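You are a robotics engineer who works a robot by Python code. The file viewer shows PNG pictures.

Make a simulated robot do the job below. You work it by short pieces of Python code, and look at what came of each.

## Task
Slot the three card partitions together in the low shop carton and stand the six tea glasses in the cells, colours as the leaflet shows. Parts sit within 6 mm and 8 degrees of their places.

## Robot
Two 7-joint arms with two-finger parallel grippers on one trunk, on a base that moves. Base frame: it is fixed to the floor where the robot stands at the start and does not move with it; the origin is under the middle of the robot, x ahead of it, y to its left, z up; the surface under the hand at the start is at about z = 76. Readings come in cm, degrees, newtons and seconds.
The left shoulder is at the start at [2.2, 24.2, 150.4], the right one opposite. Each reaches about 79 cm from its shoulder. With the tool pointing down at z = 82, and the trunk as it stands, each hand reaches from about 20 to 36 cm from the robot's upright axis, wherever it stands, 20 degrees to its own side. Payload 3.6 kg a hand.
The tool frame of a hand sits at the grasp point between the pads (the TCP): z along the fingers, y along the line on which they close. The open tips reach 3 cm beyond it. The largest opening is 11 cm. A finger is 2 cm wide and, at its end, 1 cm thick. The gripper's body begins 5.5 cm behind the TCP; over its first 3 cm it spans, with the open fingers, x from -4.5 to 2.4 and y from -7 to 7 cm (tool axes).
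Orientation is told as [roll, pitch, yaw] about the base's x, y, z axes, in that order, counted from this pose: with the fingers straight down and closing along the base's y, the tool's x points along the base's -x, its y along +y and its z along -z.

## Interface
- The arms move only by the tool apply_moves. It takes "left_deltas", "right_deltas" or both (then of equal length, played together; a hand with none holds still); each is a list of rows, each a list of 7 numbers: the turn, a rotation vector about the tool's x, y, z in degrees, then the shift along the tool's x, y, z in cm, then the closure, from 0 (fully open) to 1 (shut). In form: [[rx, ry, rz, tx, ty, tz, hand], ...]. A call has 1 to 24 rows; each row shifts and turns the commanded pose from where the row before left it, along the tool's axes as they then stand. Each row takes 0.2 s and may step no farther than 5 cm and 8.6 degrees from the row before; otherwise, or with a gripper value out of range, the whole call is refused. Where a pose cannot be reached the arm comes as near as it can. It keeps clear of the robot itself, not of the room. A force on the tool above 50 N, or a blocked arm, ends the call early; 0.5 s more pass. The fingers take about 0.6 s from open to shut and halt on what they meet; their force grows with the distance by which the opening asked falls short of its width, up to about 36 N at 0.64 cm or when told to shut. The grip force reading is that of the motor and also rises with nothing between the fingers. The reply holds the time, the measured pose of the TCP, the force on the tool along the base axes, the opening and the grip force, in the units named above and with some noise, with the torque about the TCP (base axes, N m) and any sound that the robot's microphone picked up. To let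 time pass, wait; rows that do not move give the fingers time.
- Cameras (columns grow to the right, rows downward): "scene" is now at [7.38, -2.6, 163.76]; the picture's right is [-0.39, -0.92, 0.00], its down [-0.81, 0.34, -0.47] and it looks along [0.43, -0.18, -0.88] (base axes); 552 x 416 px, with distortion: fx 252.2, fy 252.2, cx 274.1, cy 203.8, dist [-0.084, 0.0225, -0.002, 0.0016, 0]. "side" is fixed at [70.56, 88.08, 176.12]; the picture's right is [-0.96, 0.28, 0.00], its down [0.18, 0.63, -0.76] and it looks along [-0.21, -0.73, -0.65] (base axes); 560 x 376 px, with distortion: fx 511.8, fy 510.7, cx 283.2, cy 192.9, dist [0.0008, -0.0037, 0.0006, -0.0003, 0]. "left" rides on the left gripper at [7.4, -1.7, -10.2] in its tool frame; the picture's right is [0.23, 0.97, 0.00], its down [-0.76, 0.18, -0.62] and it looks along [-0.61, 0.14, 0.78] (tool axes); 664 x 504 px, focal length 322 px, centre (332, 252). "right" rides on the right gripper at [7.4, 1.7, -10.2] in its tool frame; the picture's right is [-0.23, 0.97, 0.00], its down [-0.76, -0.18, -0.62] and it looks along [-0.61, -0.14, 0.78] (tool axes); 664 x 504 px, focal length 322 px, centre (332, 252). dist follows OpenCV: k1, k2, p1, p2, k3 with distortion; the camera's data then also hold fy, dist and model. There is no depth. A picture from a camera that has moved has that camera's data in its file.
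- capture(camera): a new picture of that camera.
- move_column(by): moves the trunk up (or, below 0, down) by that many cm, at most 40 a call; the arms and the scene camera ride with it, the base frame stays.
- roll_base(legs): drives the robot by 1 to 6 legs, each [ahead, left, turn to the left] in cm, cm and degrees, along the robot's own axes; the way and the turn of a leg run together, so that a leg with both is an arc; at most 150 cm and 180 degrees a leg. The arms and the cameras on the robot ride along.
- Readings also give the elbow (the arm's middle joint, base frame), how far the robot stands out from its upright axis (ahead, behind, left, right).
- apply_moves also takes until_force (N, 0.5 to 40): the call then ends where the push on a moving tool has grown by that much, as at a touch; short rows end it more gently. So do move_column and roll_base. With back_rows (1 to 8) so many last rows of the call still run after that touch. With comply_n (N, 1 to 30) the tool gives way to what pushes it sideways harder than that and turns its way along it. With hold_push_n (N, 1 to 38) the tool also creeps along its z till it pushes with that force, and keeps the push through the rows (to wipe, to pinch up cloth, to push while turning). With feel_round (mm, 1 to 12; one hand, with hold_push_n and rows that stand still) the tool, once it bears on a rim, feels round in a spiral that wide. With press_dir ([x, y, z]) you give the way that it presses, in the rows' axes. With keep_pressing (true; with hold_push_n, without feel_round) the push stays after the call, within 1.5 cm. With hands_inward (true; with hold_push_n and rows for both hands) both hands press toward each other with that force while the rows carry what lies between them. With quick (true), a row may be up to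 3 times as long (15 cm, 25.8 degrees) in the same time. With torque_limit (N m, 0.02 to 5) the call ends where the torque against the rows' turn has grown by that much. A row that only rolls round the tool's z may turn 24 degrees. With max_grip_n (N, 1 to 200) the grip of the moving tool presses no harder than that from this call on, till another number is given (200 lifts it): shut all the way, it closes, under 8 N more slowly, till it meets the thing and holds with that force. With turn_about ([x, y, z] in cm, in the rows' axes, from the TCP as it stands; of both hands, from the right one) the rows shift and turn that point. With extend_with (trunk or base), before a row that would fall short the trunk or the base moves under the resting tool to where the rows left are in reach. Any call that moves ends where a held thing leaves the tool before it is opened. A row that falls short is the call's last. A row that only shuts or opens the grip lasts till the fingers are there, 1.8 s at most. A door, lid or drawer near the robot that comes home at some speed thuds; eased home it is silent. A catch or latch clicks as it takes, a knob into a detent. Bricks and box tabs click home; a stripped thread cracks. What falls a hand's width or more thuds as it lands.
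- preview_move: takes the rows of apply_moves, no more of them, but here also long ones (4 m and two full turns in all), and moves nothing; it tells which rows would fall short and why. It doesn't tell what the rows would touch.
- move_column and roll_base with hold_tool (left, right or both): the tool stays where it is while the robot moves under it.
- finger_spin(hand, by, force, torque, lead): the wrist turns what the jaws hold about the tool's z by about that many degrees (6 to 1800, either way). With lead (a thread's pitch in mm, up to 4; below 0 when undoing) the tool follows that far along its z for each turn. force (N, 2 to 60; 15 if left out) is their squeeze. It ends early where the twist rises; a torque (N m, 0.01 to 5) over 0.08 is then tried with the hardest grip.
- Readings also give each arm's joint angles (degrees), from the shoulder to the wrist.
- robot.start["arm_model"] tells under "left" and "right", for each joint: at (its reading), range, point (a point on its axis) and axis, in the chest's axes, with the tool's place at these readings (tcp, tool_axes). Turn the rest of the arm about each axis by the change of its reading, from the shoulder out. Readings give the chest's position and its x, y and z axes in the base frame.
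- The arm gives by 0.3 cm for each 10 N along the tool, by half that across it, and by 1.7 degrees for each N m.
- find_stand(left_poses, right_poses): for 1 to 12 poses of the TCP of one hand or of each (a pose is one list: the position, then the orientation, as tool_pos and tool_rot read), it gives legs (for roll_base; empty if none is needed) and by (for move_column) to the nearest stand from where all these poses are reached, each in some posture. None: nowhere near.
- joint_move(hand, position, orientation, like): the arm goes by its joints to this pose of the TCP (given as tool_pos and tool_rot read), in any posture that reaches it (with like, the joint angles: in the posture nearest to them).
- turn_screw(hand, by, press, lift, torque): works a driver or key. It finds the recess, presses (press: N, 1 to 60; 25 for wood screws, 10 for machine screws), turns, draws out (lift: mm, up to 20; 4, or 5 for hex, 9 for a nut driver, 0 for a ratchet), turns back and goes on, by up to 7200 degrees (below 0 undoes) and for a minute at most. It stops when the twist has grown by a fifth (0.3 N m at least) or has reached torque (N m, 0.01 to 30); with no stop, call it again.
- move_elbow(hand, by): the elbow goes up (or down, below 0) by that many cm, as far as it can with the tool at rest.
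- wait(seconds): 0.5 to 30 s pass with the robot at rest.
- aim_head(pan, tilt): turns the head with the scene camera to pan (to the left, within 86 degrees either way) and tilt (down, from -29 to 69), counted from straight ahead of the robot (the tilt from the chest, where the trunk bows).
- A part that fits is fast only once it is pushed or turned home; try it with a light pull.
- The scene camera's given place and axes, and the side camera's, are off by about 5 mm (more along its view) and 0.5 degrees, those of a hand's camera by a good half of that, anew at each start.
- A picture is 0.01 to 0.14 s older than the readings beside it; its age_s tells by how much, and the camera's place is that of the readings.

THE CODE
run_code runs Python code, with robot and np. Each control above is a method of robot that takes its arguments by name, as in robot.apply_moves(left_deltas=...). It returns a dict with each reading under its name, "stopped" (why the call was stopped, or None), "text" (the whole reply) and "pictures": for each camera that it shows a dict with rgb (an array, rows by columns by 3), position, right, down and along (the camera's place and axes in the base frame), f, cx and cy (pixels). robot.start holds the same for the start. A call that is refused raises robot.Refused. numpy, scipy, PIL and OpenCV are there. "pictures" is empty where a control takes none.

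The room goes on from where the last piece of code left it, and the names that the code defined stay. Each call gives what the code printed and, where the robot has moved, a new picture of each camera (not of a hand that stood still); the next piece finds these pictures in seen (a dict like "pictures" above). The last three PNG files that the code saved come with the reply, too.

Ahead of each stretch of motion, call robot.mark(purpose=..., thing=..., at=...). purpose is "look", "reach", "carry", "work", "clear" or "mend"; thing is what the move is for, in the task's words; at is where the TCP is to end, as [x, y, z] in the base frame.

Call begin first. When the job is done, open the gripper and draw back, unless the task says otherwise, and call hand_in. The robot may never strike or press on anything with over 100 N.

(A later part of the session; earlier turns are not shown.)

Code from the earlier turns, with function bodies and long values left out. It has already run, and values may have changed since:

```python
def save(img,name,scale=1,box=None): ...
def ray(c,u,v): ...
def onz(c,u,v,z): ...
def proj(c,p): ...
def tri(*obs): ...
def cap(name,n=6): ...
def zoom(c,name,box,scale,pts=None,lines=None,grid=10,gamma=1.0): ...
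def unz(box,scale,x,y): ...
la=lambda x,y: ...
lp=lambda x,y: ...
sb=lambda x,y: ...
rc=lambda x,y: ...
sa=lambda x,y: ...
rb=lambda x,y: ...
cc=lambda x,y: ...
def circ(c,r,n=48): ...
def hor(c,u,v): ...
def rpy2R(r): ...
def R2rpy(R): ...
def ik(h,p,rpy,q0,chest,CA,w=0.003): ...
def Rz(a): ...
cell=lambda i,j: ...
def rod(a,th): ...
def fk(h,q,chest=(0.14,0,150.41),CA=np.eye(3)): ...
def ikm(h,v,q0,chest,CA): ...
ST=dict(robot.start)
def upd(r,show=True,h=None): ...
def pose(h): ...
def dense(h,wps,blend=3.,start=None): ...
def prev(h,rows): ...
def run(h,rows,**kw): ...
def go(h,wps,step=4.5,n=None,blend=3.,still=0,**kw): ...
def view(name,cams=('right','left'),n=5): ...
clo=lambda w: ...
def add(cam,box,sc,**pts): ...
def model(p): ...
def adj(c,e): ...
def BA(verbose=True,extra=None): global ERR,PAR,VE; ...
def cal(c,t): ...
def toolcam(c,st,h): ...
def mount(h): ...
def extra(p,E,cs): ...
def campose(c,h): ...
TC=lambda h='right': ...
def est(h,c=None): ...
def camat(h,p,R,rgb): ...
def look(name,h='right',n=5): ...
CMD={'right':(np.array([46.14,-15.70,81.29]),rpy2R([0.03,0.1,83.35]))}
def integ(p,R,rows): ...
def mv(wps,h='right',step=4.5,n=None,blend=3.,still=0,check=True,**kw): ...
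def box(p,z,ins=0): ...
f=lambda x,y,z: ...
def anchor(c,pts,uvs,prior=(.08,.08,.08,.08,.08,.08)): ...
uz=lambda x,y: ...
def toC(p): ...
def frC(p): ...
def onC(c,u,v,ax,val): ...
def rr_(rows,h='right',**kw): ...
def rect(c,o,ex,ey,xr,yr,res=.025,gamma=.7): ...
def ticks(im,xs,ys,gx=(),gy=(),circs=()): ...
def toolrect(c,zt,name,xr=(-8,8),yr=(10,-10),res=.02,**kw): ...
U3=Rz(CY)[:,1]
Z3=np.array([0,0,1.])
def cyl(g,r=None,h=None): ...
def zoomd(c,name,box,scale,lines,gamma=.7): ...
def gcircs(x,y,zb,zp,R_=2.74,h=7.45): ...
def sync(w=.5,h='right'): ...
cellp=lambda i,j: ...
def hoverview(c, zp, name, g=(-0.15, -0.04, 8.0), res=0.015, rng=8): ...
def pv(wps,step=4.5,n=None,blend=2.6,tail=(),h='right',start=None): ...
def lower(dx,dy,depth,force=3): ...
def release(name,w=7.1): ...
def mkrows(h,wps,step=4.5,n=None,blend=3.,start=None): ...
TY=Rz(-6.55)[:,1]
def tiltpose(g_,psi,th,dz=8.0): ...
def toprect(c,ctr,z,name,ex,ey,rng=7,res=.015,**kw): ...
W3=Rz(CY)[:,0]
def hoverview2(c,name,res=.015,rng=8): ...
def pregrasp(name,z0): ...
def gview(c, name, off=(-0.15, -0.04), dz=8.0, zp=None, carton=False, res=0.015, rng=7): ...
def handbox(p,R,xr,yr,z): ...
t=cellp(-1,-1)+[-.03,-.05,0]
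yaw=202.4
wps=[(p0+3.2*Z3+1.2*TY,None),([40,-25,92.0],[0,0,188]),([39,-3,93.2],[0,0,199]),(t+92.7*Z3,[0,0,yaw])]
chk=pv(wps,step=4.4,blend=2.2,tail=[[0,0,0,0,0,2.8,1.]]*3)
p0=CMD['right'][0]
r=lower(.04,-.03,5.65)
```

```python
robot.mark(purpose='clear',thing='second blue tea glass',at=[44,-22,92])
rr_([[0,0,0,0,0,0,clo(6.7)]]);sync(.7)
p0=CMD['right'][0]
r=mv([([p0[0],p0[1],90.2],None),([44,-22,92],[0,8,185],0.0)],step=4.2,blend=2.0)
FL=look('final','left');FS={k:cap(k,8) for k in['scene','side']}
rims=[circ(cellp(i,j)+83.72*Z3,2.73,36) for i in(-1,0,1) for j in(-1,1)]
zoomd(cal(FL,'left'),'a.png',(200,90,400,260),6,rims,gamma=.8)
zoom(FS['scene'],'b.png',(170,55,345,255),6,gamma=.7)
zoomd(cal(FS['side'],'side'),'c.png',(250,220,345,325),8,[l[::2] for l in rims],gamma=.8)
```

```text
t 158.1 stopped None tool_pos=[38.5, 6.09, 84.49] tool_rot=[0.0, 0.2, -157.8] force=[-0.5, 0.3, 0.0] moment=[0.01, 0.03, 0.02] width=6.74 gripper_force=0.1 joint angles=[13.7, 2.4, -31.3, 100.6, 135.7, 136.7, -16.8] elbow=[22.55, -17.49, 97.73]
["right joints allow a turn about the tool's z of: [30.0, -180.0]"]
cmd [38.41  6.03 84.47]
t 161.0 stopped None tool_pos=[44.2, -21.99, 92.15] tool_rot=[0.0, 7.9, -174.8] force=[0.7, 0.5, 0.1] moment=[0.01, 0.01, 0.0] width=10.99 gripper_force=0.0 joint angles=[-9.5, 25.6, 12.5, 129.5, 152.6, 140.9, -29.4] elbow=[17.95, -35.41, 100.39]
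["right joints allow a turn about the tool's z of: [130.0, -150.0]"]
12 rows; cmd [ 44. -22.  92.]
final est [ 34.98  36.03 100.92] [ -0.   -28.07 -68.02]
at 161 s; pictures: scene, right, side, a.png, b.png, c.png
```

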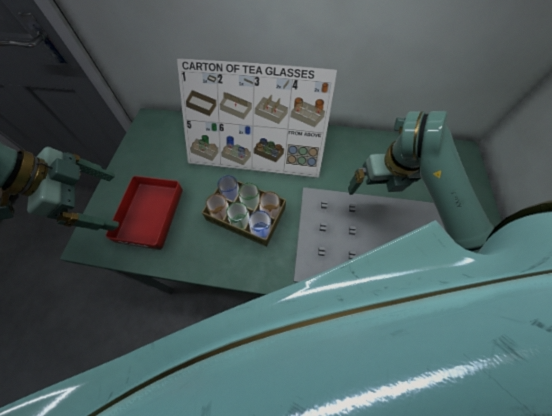

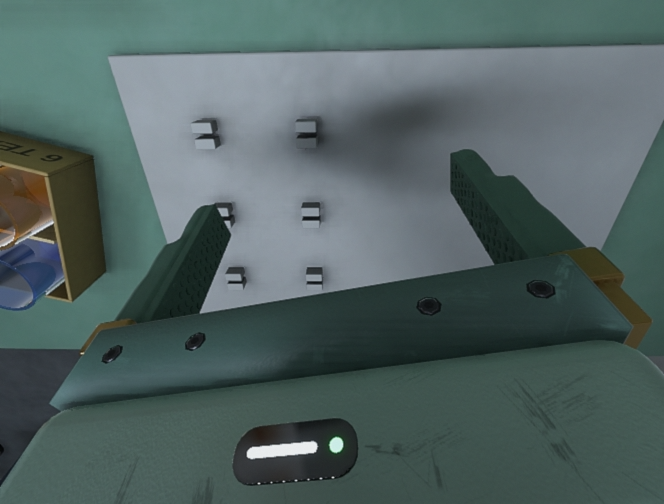

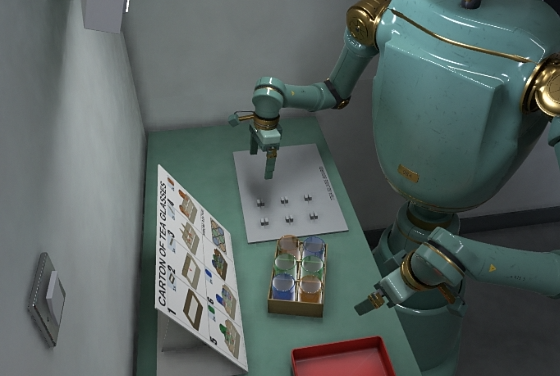

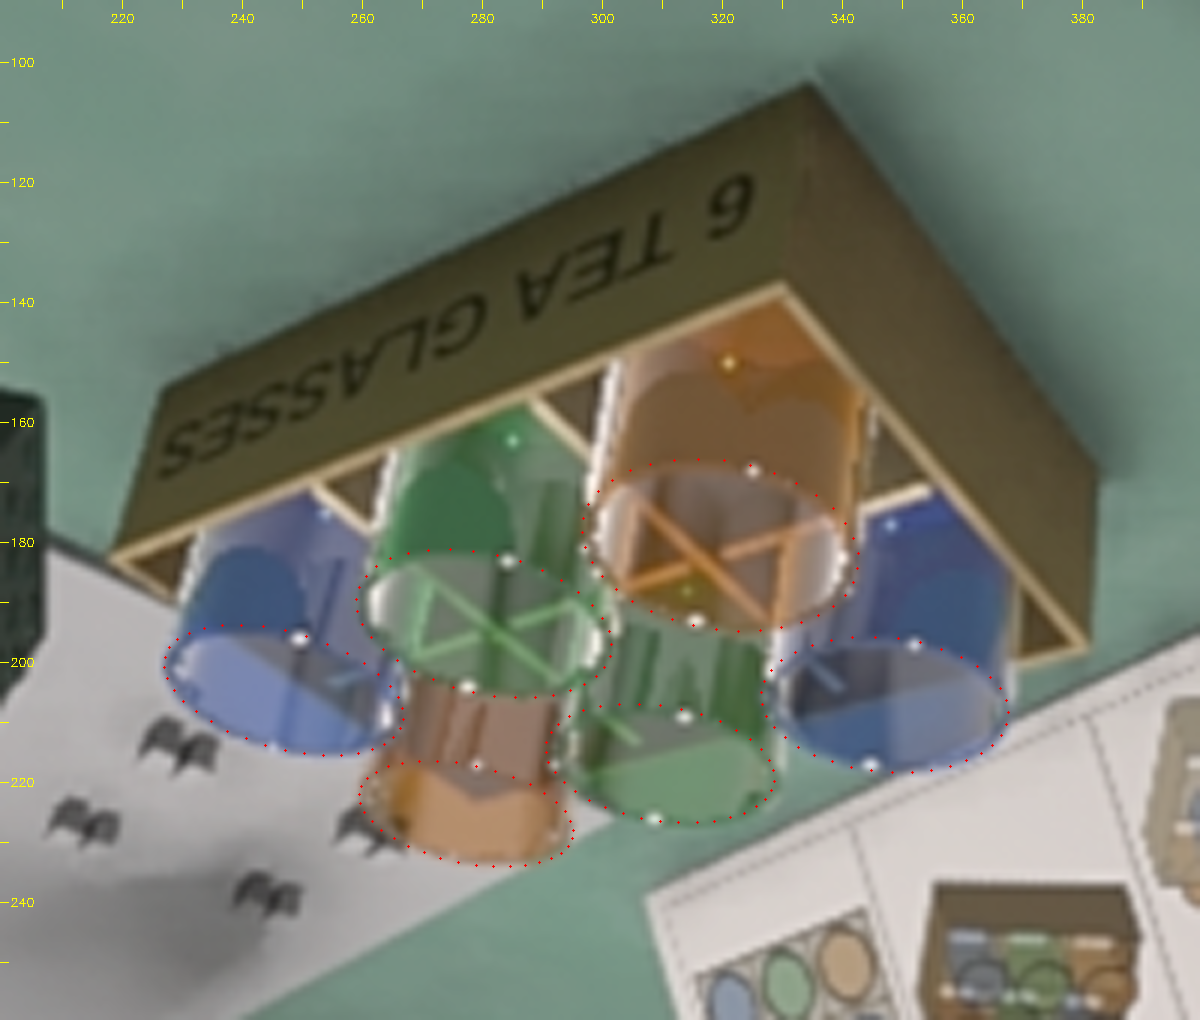

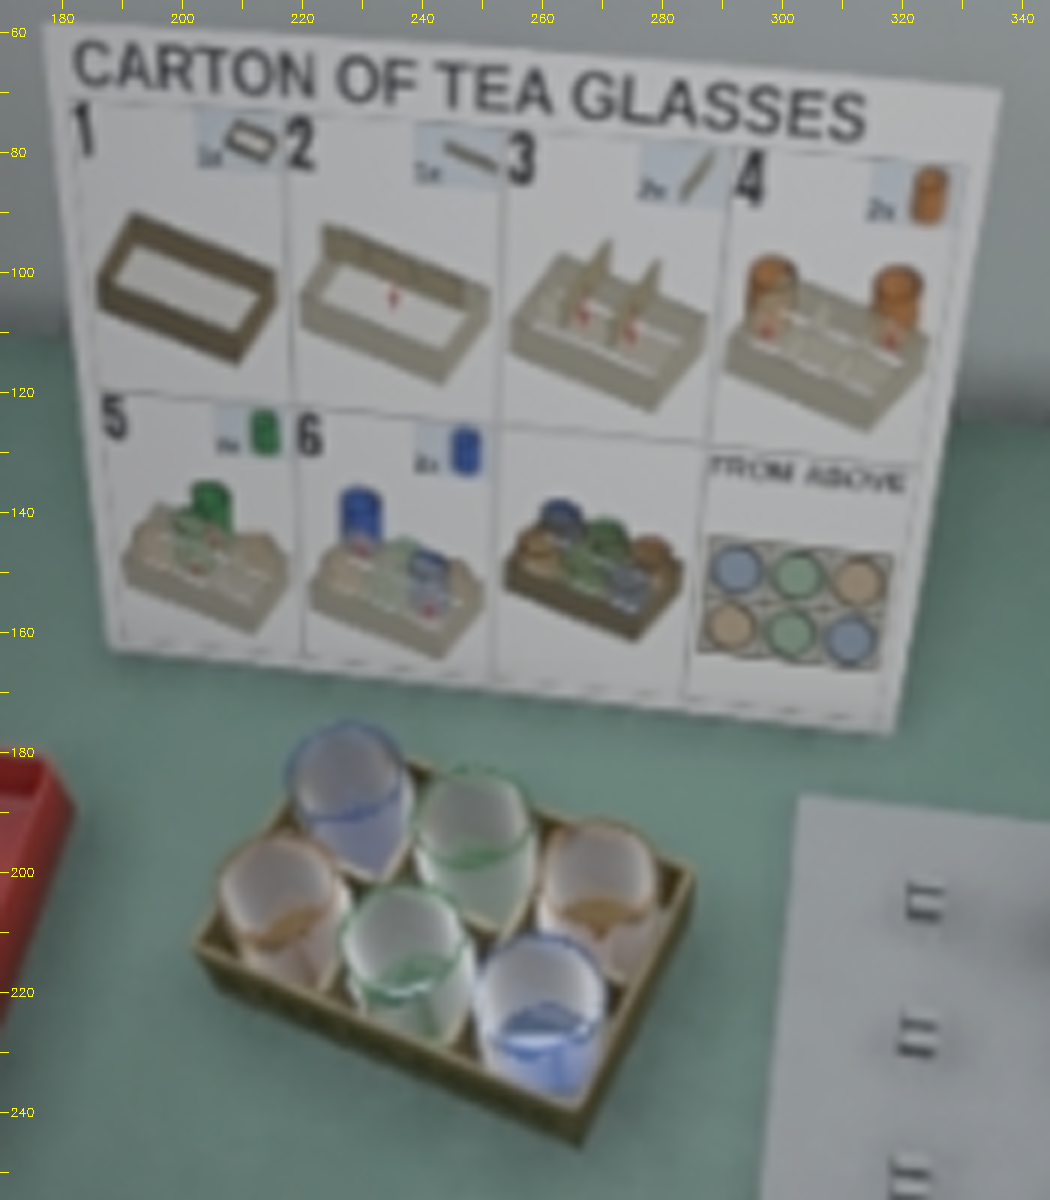

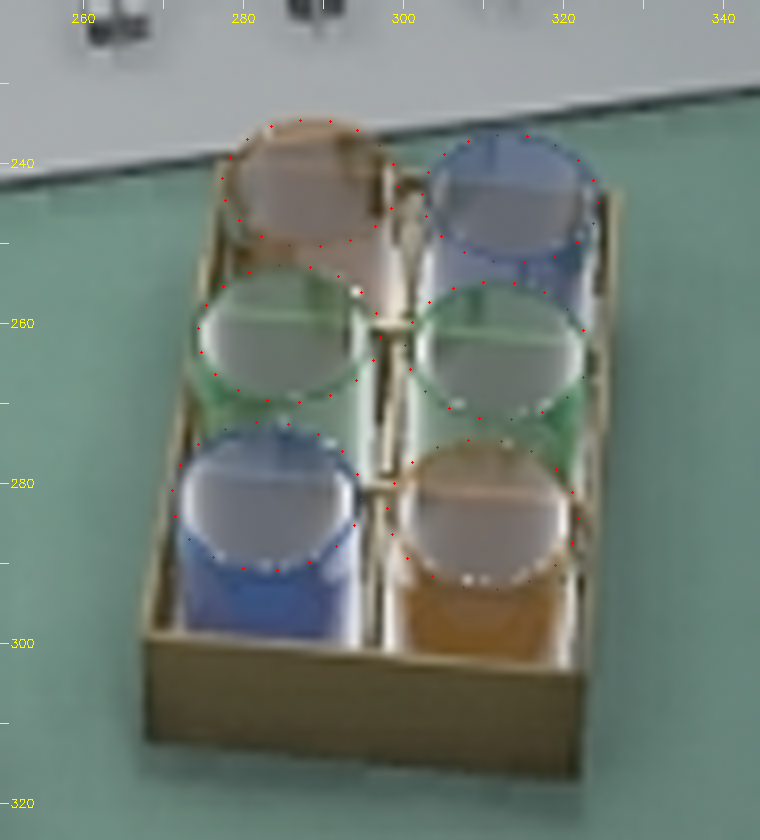

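Request:
hand_in()

```text
Handed in.
```

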